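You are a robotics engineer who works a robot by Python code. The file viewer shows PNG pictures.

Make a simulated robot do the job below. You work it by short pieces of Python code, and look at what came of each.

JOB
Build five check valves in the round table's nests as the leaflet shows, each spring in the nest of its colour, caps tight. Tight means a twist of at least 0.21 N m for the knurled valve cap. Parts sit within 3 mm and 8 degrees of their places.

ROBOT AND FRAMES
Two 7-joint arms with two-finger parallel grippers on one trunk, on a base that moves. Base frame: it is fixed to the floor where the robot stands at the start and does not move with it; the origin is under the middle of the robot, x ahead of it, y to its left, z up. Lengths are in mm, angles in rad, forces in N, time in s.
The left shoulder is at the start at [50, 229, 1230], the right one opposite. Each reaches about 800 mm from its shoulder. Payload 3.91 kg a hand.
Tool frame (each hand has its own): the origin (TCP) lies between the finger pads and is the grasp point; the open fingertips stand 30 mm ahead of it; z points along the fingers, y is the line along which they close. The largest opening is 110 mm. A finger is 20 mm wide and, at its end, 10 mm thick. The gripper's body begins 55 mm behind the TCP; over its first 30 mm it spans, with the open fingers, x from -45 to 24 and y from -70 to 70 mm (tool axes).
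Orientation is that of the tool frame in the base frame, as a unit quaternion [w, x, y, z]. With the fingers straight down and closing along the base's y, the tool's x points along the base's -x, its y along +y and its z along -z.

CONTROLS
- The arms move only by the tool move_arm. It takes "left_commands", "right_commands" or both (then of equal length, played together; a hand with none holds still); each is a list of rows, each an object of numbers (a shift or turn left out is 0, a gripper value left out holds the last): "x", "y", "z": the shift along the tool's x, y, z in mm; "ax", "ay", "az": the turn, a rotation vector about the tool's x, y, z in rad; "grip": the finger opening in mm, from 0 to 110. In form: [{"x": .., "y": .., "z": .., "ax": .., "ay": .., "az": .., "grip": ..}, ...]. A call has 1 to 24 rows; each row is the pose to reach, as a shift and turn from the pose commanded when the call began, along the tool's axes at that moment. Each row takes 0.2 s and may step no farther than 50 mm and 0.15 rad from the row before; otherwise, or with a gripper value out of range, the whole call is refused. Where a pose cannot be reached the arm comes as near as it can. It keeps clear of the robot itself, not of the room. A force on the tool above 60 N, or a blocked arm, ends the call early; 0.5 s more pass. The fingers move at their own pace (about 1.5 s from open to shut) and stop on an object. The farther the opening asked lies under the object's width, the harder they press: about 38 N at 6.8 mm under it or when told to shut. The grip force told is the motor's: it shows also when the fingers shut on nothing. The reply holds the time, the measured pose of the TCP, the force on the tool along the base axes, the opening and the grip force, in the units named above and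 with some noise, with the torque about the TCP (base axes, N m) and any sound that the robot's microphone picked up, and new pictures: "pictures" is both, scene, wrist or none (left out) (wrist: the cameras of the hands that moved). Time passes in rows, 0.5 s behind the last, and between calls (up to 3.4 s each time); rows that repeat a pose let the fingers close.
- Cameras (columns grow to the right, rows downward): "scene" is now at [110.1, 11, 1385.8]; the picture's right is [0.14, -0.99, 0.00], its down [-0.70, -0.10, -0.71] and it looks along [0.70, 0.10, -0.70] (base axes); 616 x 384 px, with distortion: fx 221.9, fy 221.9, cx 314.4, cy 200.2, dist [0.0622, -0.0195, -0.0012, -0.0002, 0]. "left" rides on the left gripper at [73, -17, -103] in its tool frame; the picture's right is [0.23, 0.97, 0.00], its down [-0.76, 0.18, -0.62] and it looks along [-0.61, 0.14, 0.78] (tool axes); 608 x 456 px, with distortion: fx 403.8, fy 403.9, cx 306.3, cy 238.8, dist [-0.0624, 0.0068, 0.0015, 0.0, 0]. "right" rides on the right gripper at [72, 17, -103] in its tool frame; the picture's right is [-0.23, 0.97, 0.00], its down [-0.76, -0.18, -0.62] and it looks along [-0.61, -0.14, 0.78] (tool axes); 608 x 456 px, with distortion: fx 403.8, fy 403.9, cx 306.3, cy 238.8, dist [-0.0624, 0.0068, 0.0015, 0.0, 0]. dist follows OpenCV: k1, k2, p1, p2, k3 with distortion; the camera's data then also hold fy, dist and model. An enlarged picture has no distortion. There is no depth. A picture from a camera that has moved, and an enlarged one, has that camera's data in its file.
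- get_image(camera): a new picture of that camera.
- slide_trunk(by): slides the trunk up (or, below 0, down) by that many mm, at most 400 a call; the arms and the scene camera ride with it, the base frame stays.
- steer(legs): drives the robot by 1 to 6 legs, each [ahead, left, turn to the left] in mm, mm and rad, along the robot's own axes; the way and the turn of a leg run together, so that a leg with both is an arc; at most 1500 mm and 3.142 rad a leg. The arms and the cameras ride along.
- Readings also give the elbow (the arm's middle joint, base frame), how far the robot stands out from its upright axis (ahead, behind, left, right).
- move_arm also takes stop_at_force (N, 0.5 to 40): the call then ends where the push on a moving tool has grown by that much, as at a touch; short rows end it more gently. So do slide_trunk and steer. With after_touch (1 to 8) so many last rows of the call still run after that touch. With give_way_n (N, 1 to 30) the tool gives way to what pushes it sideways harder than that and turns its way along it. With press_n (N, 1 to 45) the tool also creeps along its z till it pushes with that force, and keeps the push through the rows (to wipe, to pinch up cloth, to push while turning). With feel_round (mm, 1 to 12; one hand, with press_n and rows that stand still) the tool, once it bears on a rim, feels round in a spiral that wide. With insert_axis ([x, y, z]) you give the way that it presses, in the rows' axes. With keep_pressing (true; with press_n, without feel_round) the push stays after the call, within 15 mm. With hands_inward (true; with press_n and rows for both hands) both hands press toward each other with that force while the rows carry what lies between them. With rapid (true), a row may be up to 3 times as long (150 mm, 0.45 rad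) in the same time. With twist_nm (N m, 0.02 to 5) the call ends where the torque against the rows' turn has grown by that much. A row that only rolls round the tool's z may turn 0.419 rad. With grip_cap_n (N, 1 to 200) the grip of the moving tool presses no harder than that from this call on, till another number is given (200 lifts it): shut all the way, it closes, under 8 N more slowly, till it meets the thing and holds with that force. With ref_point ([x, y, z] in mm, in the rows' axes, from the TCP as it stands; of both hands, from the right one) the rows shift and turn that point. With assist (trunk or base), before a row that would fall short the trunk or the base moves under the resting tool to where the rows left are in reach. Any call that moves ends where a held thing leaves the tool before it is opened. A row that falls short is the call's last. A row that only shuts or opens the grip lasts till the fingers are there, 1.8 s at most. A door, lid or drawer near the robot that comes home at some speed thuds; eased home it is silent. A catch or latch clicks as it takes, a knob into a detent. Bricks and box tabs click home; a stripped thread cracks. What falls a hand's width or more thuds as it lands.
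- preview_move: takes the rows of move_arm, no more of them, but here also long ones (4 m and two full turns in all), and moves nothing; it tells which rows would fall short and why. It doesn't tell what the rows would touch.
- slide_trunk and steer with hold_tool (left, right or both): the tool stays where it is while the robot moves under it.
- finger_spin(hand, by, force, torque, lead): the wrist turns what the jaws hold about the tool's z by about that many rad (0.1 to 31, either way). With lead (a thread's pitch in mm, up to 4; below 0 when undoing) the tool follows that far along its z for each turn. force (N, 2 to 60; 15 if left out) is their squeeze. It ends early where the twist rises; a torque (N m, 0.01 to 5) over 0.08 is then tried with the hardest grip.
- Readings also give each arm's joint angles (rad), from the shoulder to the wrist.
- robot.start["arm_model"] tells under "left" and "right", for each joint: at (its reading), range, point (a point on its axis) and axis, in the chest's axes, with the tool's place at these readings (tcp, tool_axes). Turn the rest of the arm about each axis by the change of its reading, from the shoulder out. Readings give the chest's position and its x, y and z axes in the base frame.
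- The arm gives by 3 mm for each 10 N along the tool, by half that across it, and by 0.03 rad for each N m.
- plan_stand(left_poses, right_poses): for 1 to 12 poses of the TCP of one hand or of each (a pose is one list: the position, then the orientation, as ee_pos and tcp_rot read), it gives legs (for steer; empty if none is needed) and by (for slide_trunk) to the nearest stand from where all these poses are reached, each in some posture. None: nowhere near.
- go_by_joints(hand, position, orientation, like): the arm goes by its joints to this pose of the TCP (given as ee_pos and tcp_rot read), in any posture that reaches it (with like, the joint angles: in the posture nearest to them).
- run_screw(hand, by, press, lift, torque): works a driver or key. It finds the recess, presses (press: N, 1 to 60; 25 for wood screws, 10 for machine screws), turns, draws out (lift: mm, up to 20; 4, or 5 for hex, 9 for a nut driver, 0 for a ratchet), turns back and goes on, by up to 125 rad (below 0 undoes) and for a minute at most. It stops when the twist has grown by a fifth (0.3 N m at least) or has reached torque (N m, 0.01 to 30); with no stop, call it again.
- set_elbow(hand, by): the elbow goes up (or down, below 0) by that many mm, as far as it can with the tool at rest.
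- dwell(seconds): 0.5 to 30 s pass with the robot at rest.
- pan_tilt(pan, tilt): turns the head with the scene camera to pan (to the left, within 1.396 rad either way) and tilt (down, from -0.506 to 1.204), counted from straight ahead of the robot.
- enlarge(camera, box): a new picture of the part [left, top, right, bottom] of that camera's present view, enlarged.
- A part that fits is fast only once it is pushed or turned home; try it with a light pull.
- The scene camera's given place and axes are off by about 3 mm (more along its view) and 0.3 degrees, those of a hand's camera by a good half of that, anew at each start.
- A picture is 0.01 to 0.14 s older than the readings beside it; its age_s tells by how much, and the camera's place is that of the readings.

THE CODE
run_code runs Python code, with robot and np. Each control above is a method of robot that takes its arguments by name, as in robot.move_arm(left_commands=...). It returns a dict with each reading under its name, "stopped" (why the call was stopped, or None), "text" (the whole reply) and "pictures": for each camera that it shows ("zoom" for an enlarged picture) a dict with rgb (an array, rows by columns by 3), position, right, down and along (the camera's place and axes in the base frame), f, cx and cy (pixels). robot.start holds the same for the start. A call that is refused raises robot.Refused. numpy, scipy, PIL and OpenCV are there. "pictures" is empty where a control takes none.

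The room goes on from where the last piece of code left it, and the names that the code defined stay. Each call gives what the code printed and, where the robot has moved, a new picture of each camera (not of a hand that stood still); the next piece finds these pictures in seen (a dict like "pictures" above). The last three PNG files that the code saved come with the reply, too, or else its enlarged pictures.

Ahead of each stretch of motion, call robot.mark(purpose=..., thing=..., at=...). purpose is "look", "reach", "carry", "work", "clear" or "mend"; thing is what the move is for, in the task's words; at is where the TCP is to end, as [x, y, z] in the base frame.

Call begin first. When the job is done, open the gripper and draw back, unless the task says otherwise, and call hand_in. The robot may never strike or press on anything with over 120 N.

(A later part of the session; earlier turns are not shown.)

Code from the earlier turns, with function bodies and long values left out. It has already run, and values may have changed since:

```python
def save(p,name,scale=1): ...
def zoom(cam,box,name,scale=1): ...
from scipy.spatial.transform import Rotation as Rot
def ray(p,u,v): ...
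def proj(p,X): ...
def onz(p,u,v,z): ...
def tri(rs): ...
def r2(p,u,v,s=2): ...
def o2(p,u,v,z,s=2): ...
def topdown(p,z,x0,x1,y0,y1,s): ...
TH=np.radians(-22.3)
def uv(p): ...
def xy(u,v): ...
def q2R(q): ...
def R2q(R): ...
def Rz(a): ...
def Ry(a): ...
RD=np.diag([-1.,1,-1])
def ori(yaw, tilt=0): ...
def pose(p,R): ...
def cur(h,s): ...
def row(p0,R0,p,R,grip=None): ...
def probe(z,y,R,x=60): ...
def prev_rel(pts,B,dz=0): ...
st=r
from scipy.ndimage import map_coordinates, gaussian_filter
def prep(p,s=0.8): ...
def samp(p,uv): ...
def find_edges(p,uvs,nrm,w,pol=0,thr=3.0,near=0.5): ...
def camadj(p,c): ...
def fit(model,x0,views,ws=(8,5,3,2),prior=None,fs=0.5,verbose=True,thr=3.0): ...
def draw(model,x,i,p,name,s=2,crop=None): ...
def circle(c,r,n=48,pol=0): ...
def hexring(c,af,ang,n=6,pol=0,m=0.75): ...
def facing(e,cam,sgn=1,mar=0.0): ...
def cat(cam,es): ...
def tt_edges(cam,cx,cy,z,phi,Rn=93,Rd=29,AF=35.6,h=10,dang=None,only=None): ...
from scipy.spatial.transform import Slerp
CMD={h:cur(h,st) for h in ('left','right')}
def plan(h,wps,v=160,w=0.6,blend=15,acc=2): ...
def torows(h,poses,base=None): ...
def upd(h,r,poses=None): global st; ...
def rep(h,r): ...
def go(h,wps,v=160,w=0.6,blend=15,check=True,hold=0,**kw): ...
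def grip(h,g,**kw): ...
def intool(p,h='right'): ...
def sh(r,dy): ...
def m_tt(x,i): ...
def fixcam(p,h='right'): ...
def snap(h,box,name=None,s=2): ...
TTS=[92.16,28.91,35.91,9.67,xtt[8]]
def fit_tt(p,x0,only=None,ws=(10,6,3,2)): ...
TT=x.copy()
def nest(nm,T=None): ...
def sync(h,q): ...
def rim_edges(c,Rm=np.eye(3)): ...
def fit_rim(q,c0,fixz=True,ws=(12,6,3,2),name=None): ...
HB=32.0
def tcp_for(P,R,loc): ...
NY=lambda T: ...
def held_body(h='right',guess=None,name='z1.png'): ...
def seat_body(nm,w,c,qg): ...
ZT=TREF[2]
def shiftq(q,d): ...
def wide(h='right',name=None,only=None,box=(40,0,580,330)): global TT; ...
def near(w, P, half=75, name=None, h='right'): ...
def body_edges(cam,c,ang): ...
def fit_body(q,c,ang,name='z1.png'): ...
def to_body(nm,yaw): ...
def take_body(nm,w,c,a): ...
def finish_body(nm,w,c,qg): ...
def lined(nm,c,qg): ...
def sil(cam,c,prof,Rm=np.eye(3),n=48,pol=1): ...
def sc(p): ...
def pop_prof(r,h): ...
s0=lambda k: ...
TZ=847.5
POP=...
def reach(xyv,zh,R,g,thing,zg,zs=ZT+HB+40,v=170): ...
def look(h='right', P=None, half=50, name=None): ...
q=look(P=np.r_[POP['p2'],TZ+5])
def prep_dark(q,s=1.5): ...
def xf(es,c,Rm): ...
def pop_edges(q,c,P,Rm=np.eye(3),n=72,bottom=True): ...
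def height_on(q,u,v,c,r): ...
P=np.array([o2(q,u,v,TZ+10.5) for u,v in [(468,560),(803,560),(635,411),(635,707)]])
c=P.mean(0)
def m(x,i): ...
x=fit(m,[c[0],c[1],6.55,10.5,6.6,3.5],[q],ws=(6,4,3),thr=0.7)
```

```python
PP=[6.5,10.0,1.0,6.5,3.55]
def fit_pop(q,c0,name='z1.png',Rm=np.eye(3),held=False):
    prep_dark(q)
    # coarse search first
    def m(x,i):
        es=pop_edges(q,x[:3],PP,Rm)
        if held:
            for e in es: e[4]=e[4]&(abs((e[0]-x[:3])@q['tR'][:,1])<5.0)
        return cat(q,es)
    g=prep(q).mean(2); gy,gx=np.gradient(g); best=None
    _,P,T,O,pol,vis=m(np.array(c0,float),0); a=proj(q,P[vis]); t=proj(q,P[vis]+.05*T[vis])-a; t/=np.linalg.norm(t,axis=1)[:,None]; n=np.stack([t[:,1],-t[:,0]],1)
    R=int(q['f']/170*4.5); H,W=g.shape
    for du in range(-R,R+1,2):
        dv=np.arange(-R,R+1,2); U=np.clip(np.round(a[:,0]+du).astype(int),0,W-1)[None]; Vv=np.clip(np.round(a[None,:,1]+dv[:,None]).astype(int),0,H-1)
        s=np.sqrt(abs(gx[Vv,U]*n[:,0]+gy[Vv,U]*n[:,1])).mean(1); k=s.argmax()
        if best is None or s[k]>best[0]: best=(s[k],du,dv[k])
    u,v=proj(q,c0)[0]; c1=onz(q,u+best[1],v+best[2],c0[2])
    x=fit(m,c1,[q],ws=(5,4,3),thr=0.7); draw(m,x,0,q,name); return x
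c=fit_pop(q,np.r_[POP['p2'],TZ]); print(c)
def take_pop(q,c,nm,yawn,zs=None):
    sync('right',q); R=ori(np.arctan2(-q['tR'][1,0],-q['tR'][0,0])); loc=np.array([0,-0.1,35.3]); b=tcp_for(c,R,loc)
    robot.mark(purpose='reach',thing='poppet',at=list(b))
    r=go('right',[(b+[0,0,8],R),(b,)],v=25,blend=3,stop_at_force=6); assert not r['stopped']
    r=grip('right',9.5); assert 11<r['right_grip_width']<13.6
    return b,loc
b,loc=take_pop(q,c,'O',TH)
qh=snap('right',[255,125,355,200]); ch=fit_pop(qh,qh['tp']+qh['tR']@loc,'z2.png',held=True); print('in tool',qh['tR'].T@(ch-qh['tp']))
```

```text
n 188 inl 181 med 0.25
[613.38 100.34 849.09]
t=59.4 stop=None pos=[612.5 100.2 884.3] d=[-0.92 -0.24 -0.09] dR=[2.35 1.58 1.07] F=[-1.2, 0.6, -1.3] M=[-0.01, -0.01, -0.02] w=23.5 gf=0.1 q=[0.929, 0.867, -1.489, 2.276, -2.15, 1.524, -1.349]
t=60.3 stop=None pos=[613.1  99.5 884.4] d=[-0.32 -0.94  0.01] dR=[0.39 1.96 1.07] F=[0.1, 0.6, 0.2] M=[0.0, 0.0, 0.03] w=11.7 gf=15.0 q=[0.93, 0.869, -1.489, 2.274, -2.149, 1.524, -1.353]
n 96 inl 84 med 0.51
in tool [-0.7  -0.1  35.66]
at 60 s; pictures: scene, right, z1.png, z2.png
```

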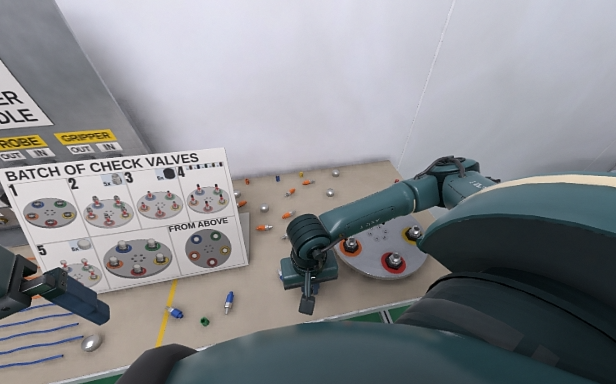

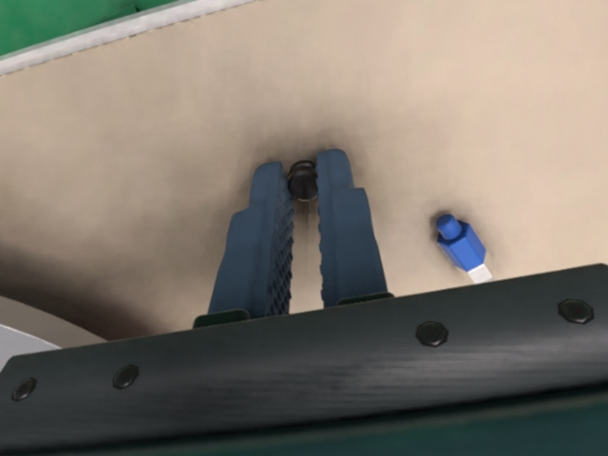

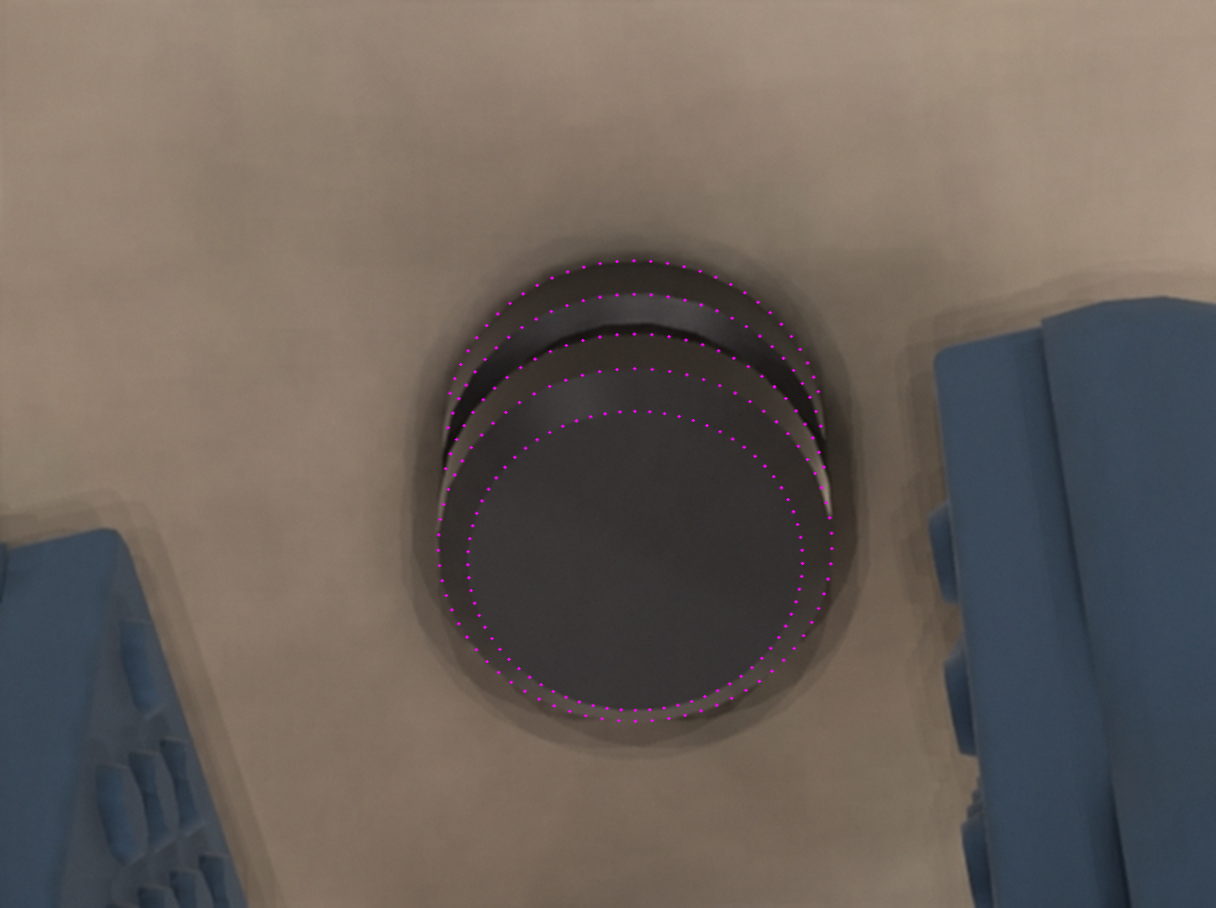

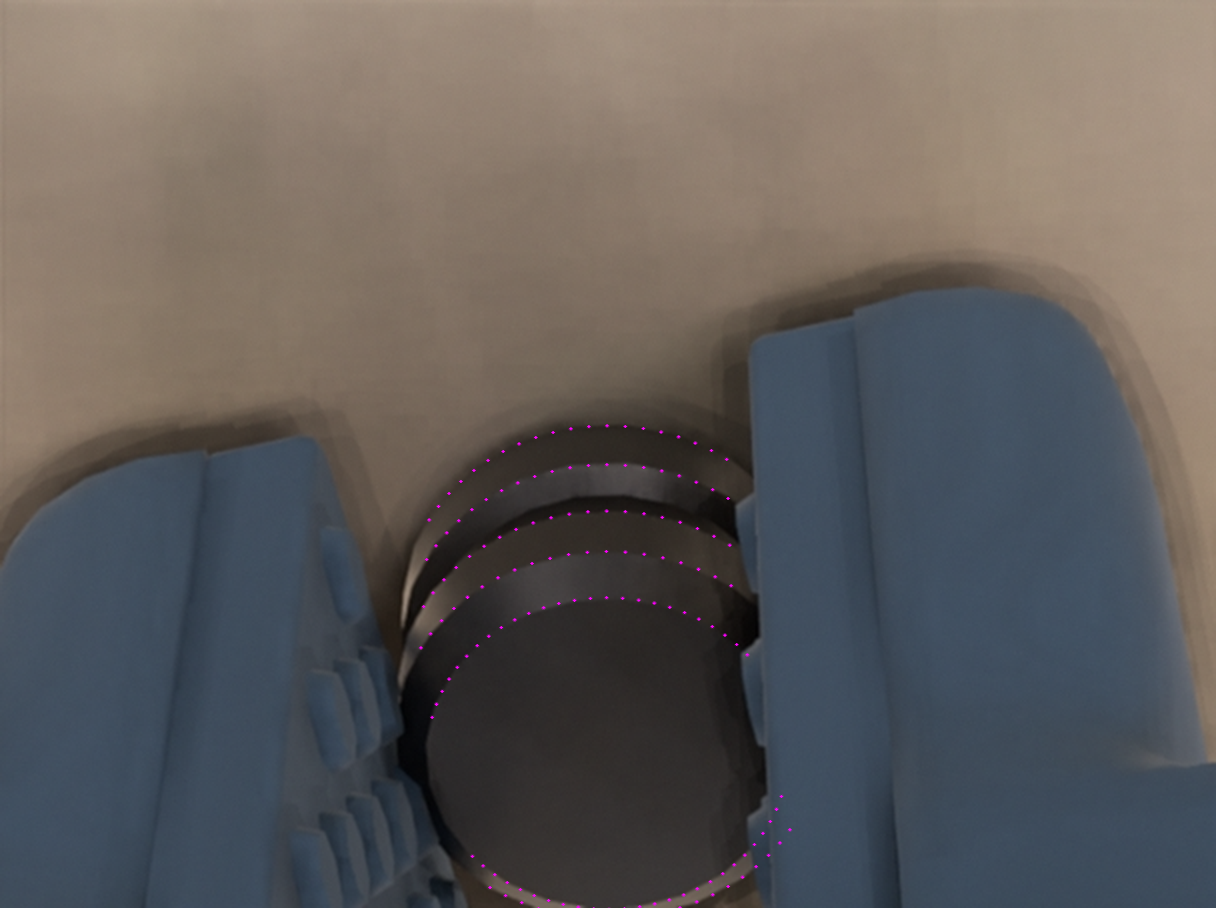

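```python
def carry(nm,R,loc,thing,gap=5,lift=14,v=170,zs=None):
    p=CMD['right'][0]; top=nest(nm)+[0,0,HB]; hov=tcp_for(top+[0,0,gap],R,loc); zs=zs or hov[2]+8
    robot.mark(purpose='carry',thing=thing,at=list(hov-[0,0,gap+4]))
    d=hov-p; L=np.hypot(d[0],d[1]); f=min(0.3,40/L)
    mid=p+d*f; mid[2]=zs
    return go('right',[(p+[0,0,lift+10],None,None,90),(mid,Slerp([0,1],Rot.from_matrix([CMD['right'][1],R]))(f).as_matrix()),(np.array([hov[0],hov[1],zs]),R),(hov,None,None,50)],v=v,blend=20)
def aim_pop(nm,loc):
    w=wide(); q=shiftq(snap('right',[245,125,365,215]),w['d'])
    q2=dict(q); top=nest(nm)+[0,0,HB]
    def m(x,i):
        es=rim_edges(np.r_[x,top[2]])
        for e in es: d=(e[0]-np.r_[x,top[2]])@q['tR']; e[4]=e[4]&(d[:,0]>2.0)&(d[:,1]<6)&(d[:,1]>-7.5)
        return cat(q2,es)
    x=fit(m,top[:2],[q2],ws=(14,8,4,3)); im=draw(m,x,0,q2,None); rimc=np.r_[x,top[2]]
    q['rgb']=q['rgb']; c=fit_pop(q,q['tp']+q['tR']@loc,'z2.png',Rm=q['tR']@RD,held=True); save(im,'z1.png')
    l=q['tR'].T@(c-q['tp']); print('rim-nest',rimc-top,'in tool',l,'err',rimc-c)
    return w,l,rimc
loc=qh['tR'].T@(ch-qh['tp'])
carry('O',ori(TH),loc,'poppet into the body in the orange nest')
w,l,rimc=aim_pop('O',loc)
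```

```text
t=62.6 stop=None pos=[637.7 -42.2 963. ] d=[ 0.23 -0.44 -0.46] dR=[2.35 1.58 2.66] F=[0.8, 0.9, 0.2] M=[-0.01, 0.0, 0.01] w=11.7 gf=14.4 q=[1.033, 1.379, -1.285, 2.306, -1.806, 1.457, -1.829]
n 172 inl 168 med 0.17
shift [1.37 0.28 0.67] phi 13.53 tp [637.92 -42.31 963.21] vs cmd [ 0.45 -0.55 -0.25]
n 14 inl 8 med 0.85
n 117 inl 115 med 0.32
rim-nest [-1.09 -0.28  0.  ] in tool [-0.87 -0.19 36.03] err [-1.64  0.41 -4.37]
at 63 s; pictures: scene, right, z2.png, z1.png
```

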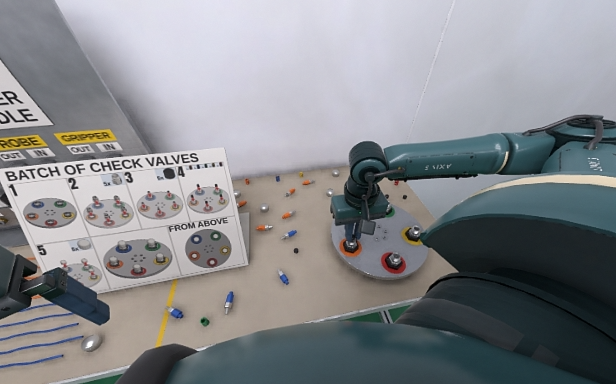

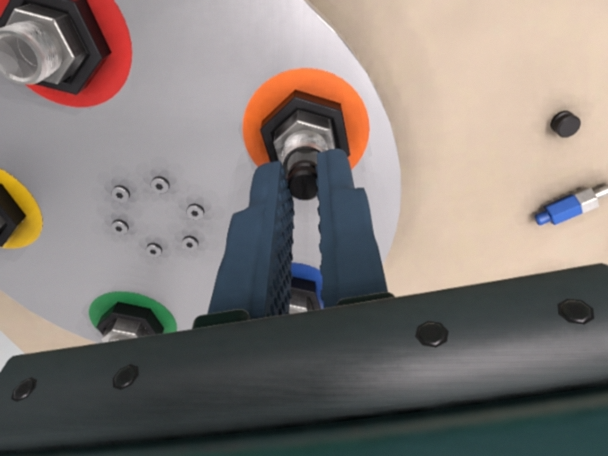

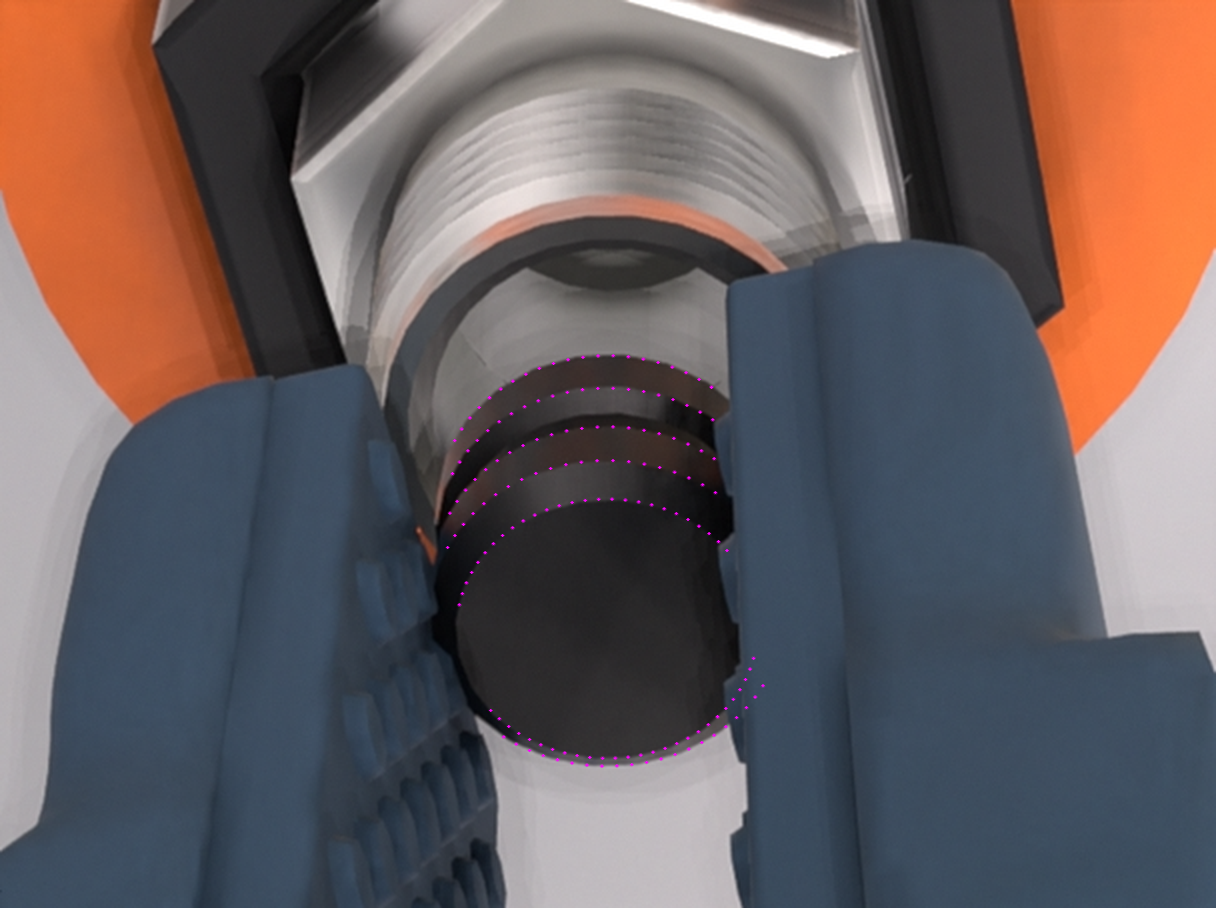

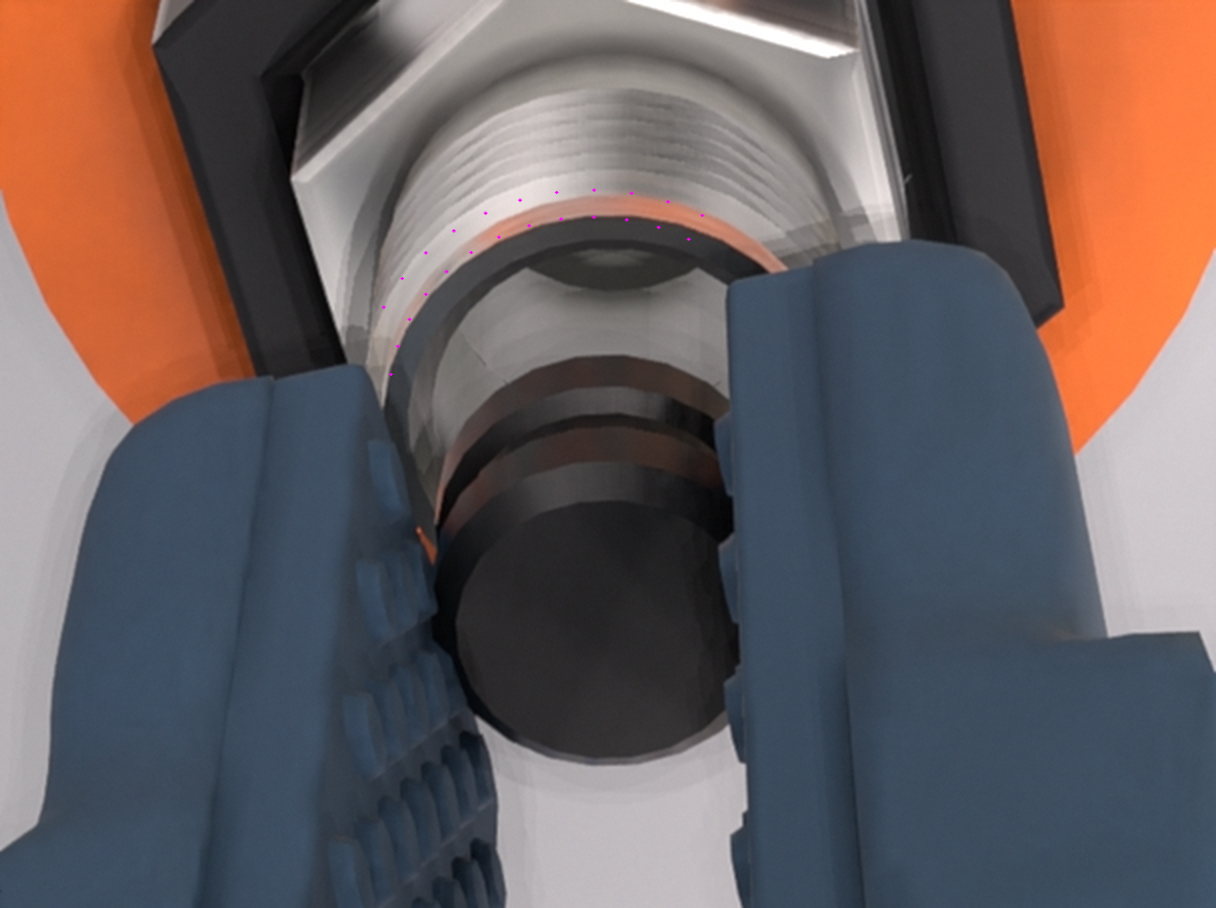

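```python
def coarse(q,m,c0,mm,step=1):
    g=prep(q); gy,gx=np.gradient(g,axis=(0,1)); best=None
    _,P,T,O,pol,vis=m(np.array(c0,float),0); a=proj(q,P[vis]); t=proj(q,P[vis]+.05*T[vis])-a; t/=np.linalg.norm(t,axis=1)[:,None]; n=np.stack([t[:,1],-t[:,0]],1)
    R=int(q['f']/np.linalg.norm(c0-q['position'])*mm); H,W=g.shape[:2]
    for du in range(-R,R+1,step):
        dv=np.arange(-R,R+1,step); U=np.clip(np.round(a[:,0]+du).astype(int),0,W-1)[None]; Vv=np.clip(np.round(a[None,:,1]+dv[:,None]).astype(int),0,H-1)
        s=np.sqrt(np.linalg.norm(gx[Vv,U]*n[:,0,None]+gy[Vv,U]*n[:,1,None],axis=2)).mean(1); k=s.argmax()
        if best is None or s[k]>best[0]: best=(s[k],du,dv[k])
    u,v=proj(q,c0)[0]; return onz(q,u+best[1],v+best[2],c0[2])
def fit_rim_part(q,nm,name='z1.png',ylim=(-8,6)):
    q2=dict(q); top=nest(nm)+[0,0,HB]; ex=-q['tR'][:,0].copy(); ex=q['position']-top; ex[2]=0; ex/=np.linalg.norm(ex)
    ey=q['tR'][:,1]
    def m(x,i):
        c=np.r_[x[:2],top[2]]; es=xf([circle([0,0,0],9.05,90),circle([0,0,0],7.97,90),circle([0,0,-0.6],9.6,90)],c,np.eye(3))
        for e in es: d=e[0]-c; e[4]=e[4]&(d@ex>2.0)&(d@ey<ylim[1])&(d@ey>ylim[0])
        return cat(q2,es)
    c1=coarse(q2,m,top,0.9); x=fit(m,c1[:2],[q2],ws=(3,2,2),thr=1.5); draw(m,x,0,q2,name); return np.r_[x,top[2]]
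def aim_pop(nm,loc):
    w=wide(); q=shiftq(snap('right',[245,125,365,215]),w['d']); rimc=fit_rim_part(q,nm)
    c=fit_pop(q,q['tp']+q['tR']@loc,'z2.png',Rm=q['tR']@RD,held=True)
    l=q['tR'].T@(c-q['tp']); print('rim-nest',rimc-nest(nm),'in tool',l,'err',rimc-c)
    return w,l,rimc
w,l,rimc=aim_pop('O',loc)
```

```text
n 174 inl 171 med 0.16
shift [1.38 0.27 0.65] phi 13.53 tp [637.93 -42.32 963.19] vs cmd [ 0.46 -0.56 -0.27]
n 60 inl 45 med 0.48
n 116 inl 110 med 0.35
rim-nest [ 0.21 -0.22 32.  ] in tool [-0.89 -0.19 36.07] err [-0.35  0.49 -4.32]
at 63 s; pictures: z1.png, z2.png
```

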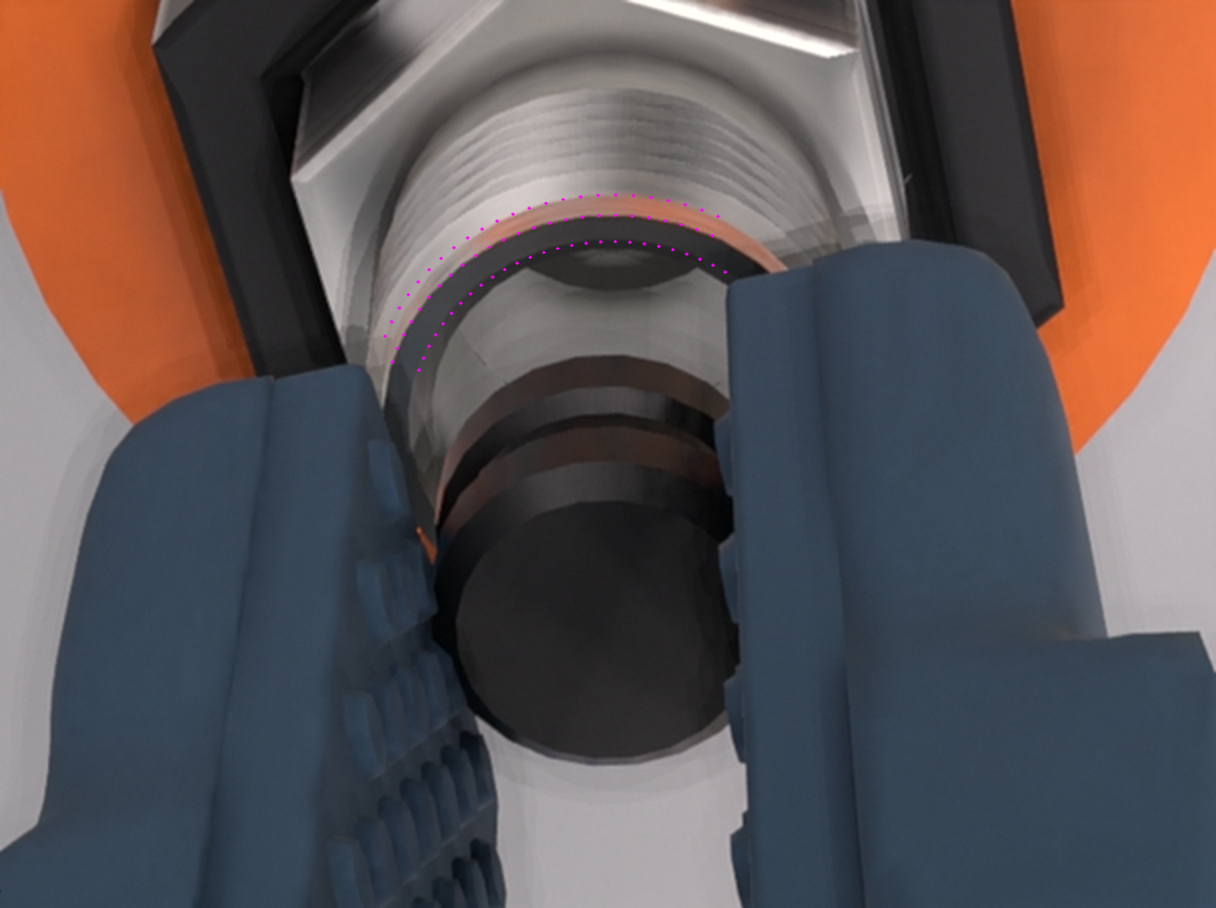

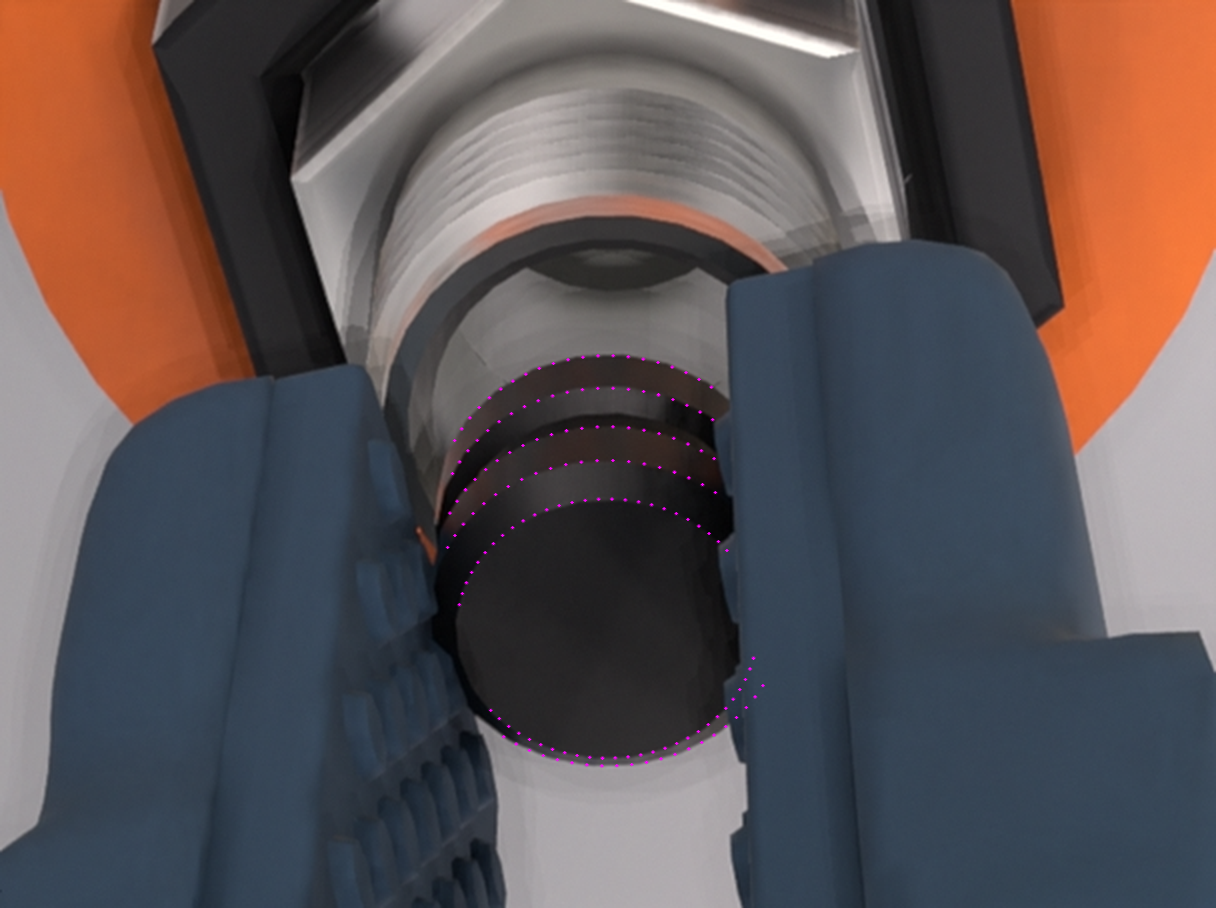

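```python
def lower_in(w,l,rimc,tipgap=0.6,F=5):
    CMD['right']=(w['tp'].copy(),w['tR'].copy()); R=w['tR']
    e=tcp_for(rimc,R,l); zend=rimc[2]+30+tipgap
    r=go('right',[(e+[0,0,1.8],None,None,8),(np.r_[e[:2],zend],None,None,12)],blend=0,stop_at_force=F); return r
l=np.array([-0.75,-0.17,35.8])
r=lower_in(w,l,rimc)
w,l,rimc=aim_pop('O',l)
```

```text
t=64.0 stop=None pos=[636.8 -42.8 953.6] d=[-0.9 -0.9  0.2] dR=[ 1.95 -1.4   1.94] F=[0.7, -0.1, 0.4] M=[0.0, -0.05, -0.01] w=11.7 gf=14.8 q=[1.014, 1.372, -1.299, 2.299, -1.833, 1.436, -1.826]
n 157 inl 152 med 0.13
shift [ 0.79  0.79 -0.65] phi 13.56 tp [637.45 -41.9  953.92] vs cmd [-0.25  0.    0.52]
n 57 inl 46 med 0.45
n 101 inl 91 med 0.43
rim-nest [ 0.35  0.17 32.  ] in tool [-0.82 -0.19 35.93] err [0.22 0.38 4.81]
at 64 s; pictures: scene, right, z1.png, z2.png
```

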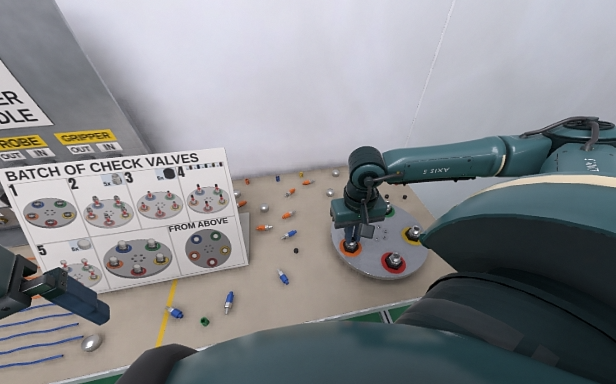

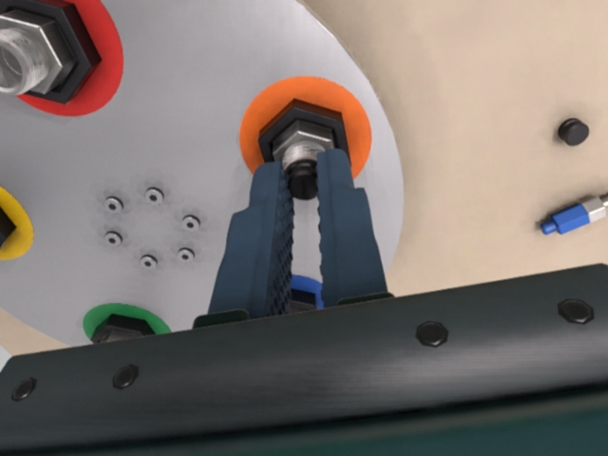

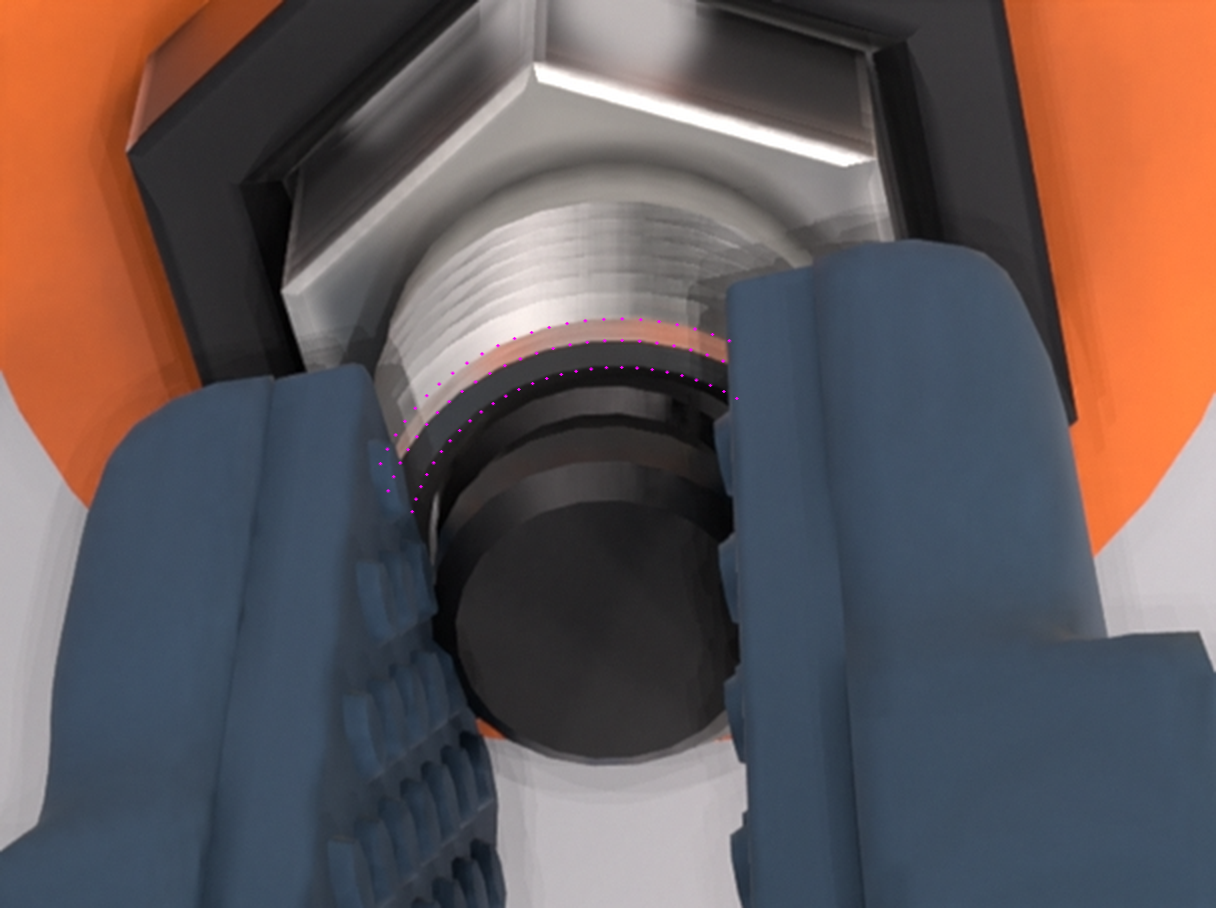

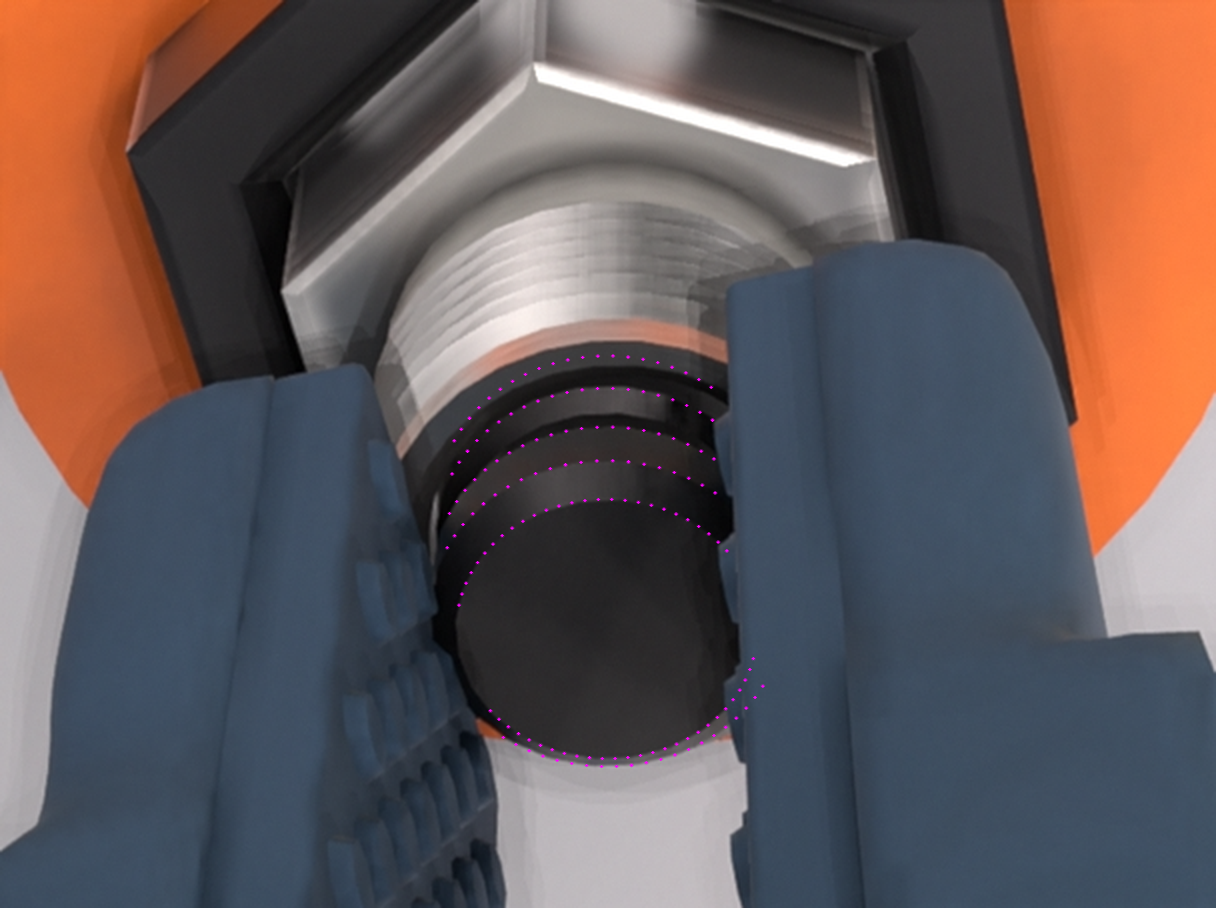

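```python
sync('right',w)
robot.mark(purpose='clear',thing='poppet in the orange nest',at=list(CMD['right'][0])); grip('right',24)
w=wide(); q=shiftq(snap('right',[245,125,365,215],'z1.png'),w['d'])
```

```text
t=64.5 stop=None pos=[637.  -42.4 953.6] d=[-0.45 -0.5  -0.32] dR=[0.32 0.29 1.31] F=[-0.3, 0.5, 3.7] M=[-0.02, 0.03, 0.0] w=23.8 gf=0.1 q=[1.014, 1.372, -1.299, 2.299, -1.834, 1.436, -1.824]
n 184 inl 175 med 0.17
shift [ 0.74  0.77 -0.6 ] phi 13.56 tp [637.55 -41.57 953.92] vs cmd [0.11 0.33 0.  ]
at 65 s; pictures: scene, right, z1.png
```

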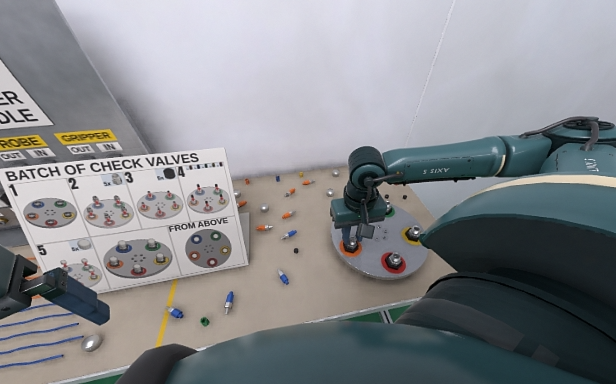

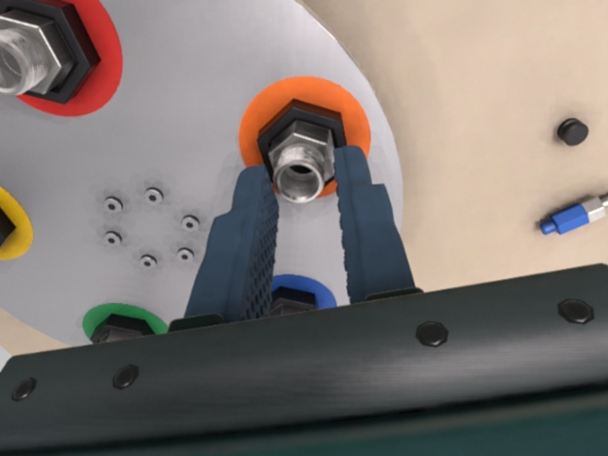

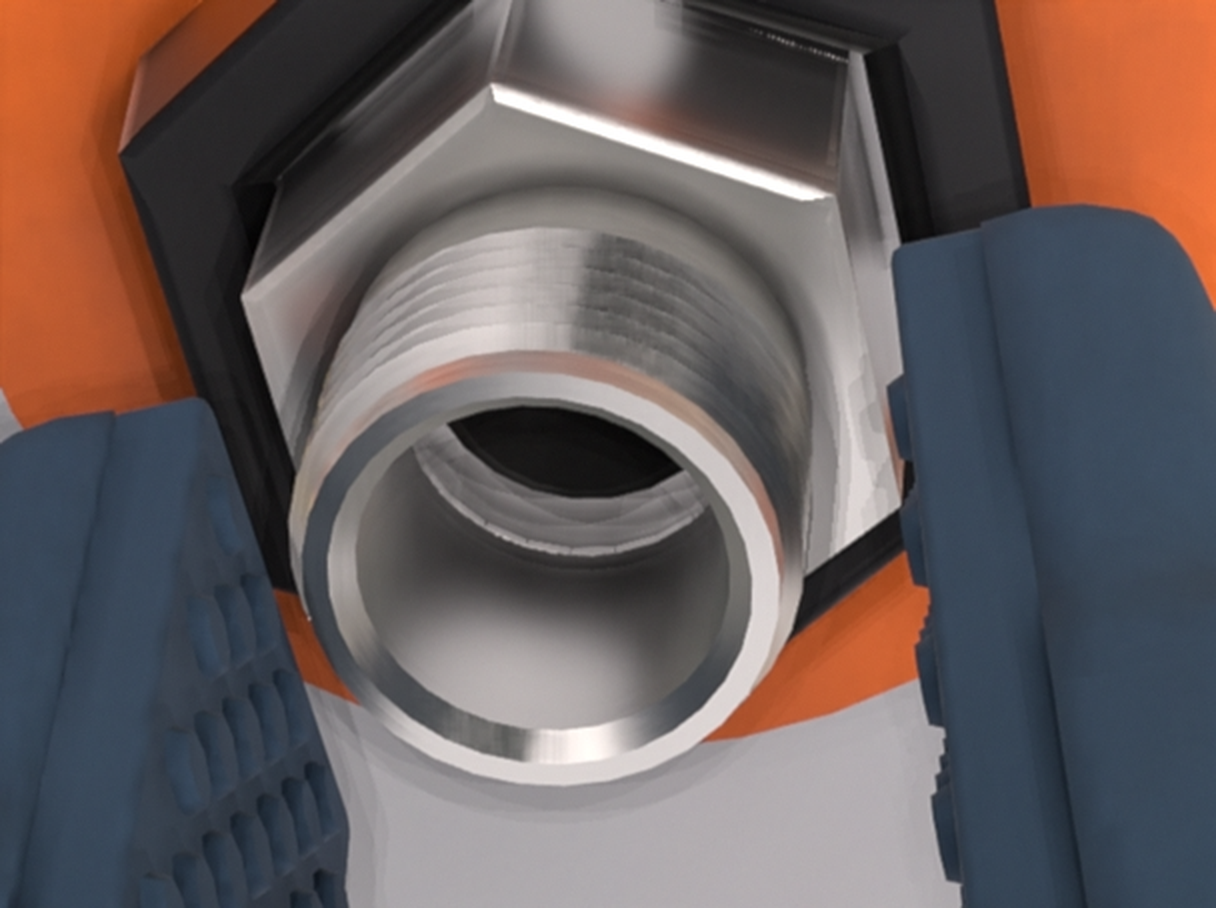

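```python
def fit_body6(q,nm,c0=None,name='z1.png',tilt0=(0,0)):
    top=nest(nm)+[0,0,HB]
    def m(x,i):
        Rm=Rot.from_rotvec([x[3],x[4],0]).as_matrix()
        es=xf([circle([0,0,0],9.05,60),circle([0,0,0],7.97,60),hexring(np.array([0,0,-14.0]),24.0,TT[3]+TTS[4]+x[5],8,0)],x[:3],Rm); facing(es[2],q,1,0.1)
        return cat(q,es)
    x=fit(m,np.r_[top if c0 is None else c0,tilt0,0],[q],ws=(10,6,3,2),thr=1.5); draw(m,x,0,q,name); print(nm,'rim-top',x[:3]-top,'tilt deg',np.degrees(x[3:])); return x
c0=o2(q,541,575,ZT+HB+.8); d=(c0-nest('O'))/32
x=fit_body6(q,'O',c0,tilt0=(-d[1],d[0])); print(q['tR'].T@(x[:3]-q['tp']))
```

```text
n 126 inl 116 med 0.26
O rim-top [-0.74 -2.35  0.91] tilt deg [ 4.95 -1.82  0.2 ]
[-0.84 -2.82 30.2 ]
at 65 s; pictures: z1.png
```

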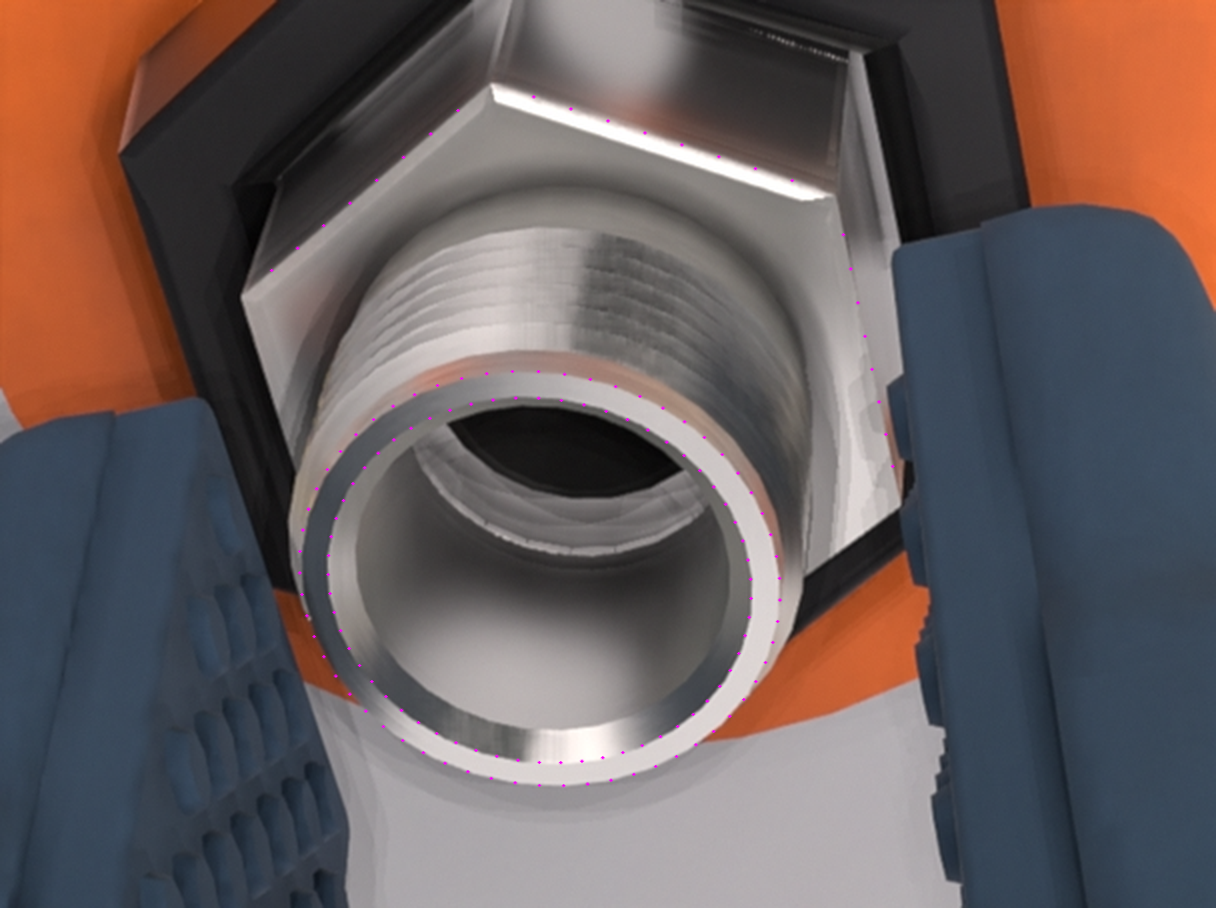

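```python
sync('right',w)
robot.mark(purpose='clear',thing='poppet in the orange nest',at=list(CMD['right'][0]+[0,0,14]))
go('right',[(CMD['right'][0]+[0,0,14],)],v=35)
w=wide(); q=near(w,nest('O')+[0,0,24],60); x=fit_body6(q,'O')
```

```text
t=65.3 stop=None pos=[637.2 -41.9 967.4] d=[-0.35 -0.33 -0.52] dR=[0.83 0.83 1.31] F=[0.2, 0.4, 0.1] M=[0.01, 0.0, -0.02] w=23.8 gf=0.1 q=[1.037, 1.382, -1.276, 2.314, -1.798, 1.466, -1.826]
n 220 inl 207 med 0.18
shift [ 0.34 -0.37 -1.09] phi 13.63 tp [637.03 -41.53 966.73] vs cmd [-0.53  0.04 -1.19]
n 117 inl 116 med 0.23
O rim-top [ 0.3  -0.43 -0.18] tilt deg [0.01 0.36 0.14]
at 65 s; pictures: scene, right, z1.png
```

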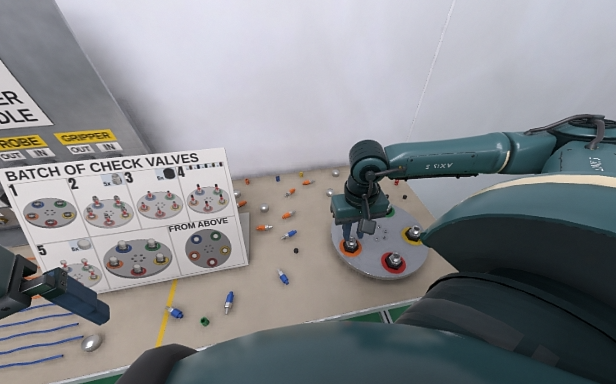

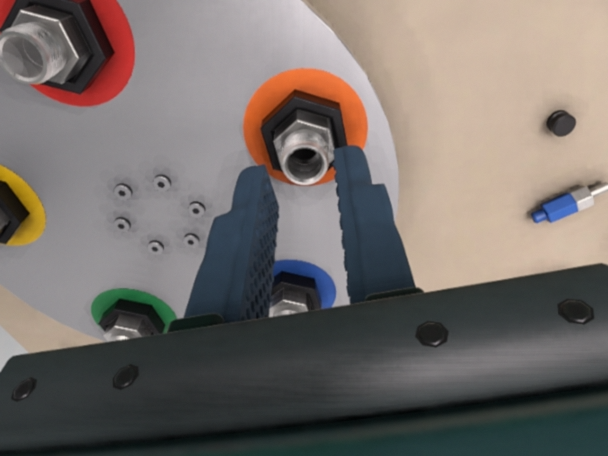

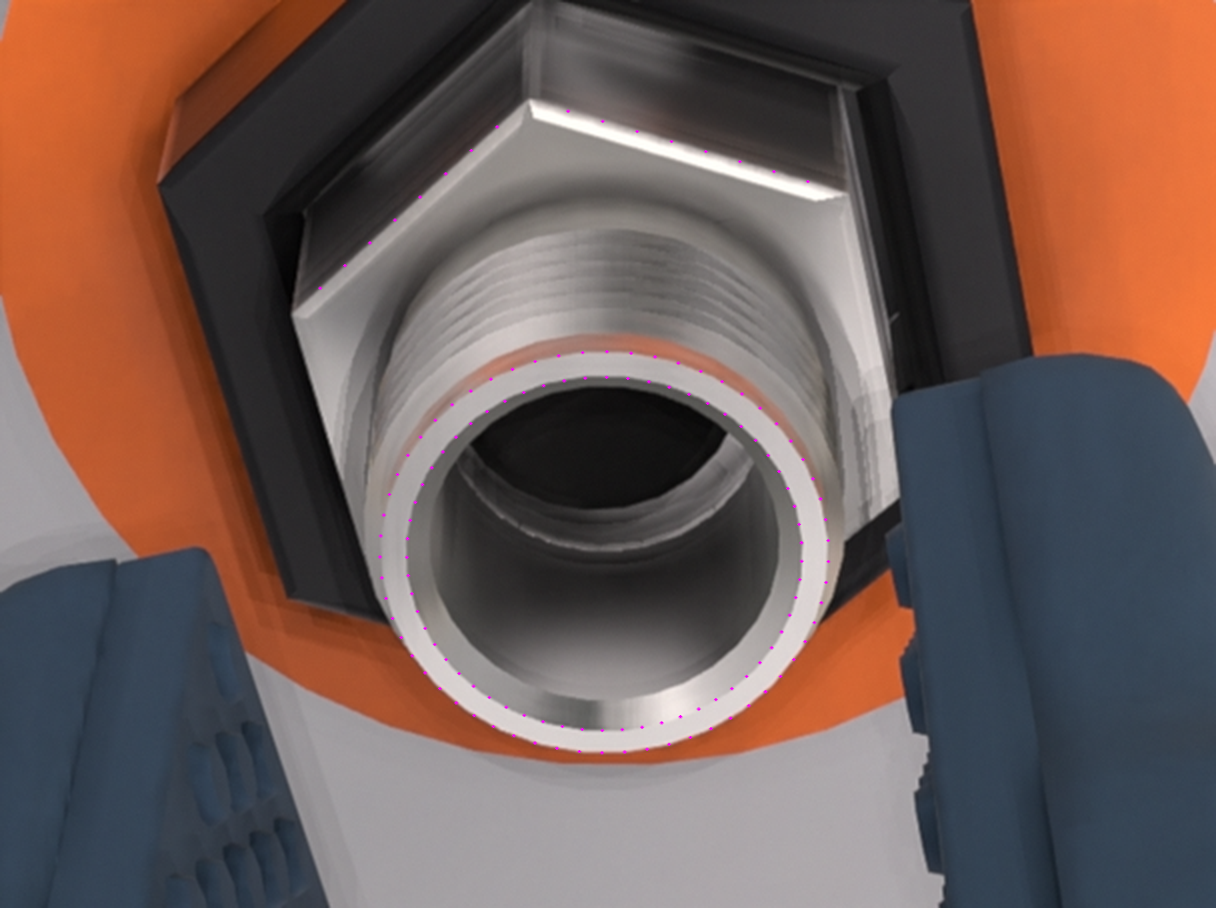

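```python
def height_far(q,u,v,c,r):
    o,d=r2(q,u,v); a=d[:2]@d[:2]; oc=o[:2]-c[:2]; b=2*oc@d[:2]; cc=oc@oc-r*r; t=(-b+np.sqrt(b*b-4*a*cc))/(2*a); return (o+t*d)[2]
print('poppet shoulder',height_far(q,603,509,x[:3],6.5)-ZT,'step',height_far(q,603,550,x[:3],7)-ZT)
TZ=848.7; sync('right',w)
reach(POP['p1'],TZ+10+12+30,ori(TH),24,'poppet',TZ+36)
q=look(P=np.r_[POP['p1'],TZ+5]); c=fit_pop(q,np.r_[POP['p1'],TZ]); print(c)
```

```text
poppet shoulder 15.075418710041049 step 17.962533190631575
t=67.2 stop=None pos=[728.4  69.7 901.3] d=[ 0.1 -0.6  0.6] dR=[-0.8   6.27 -5.19] F=[-0.2, 0.3, -0.2] M=[0.02, 0.02, 0.02] w=23.8 gf=0.0 q=[1.059, 0.827, -1.388, 1.92, -1.955, 1.503, -1.672]
n 178 inl 175 med 0.21
[729.41  70.01 848.67]
at 67 s; pictures: scene, right, z1.png
```

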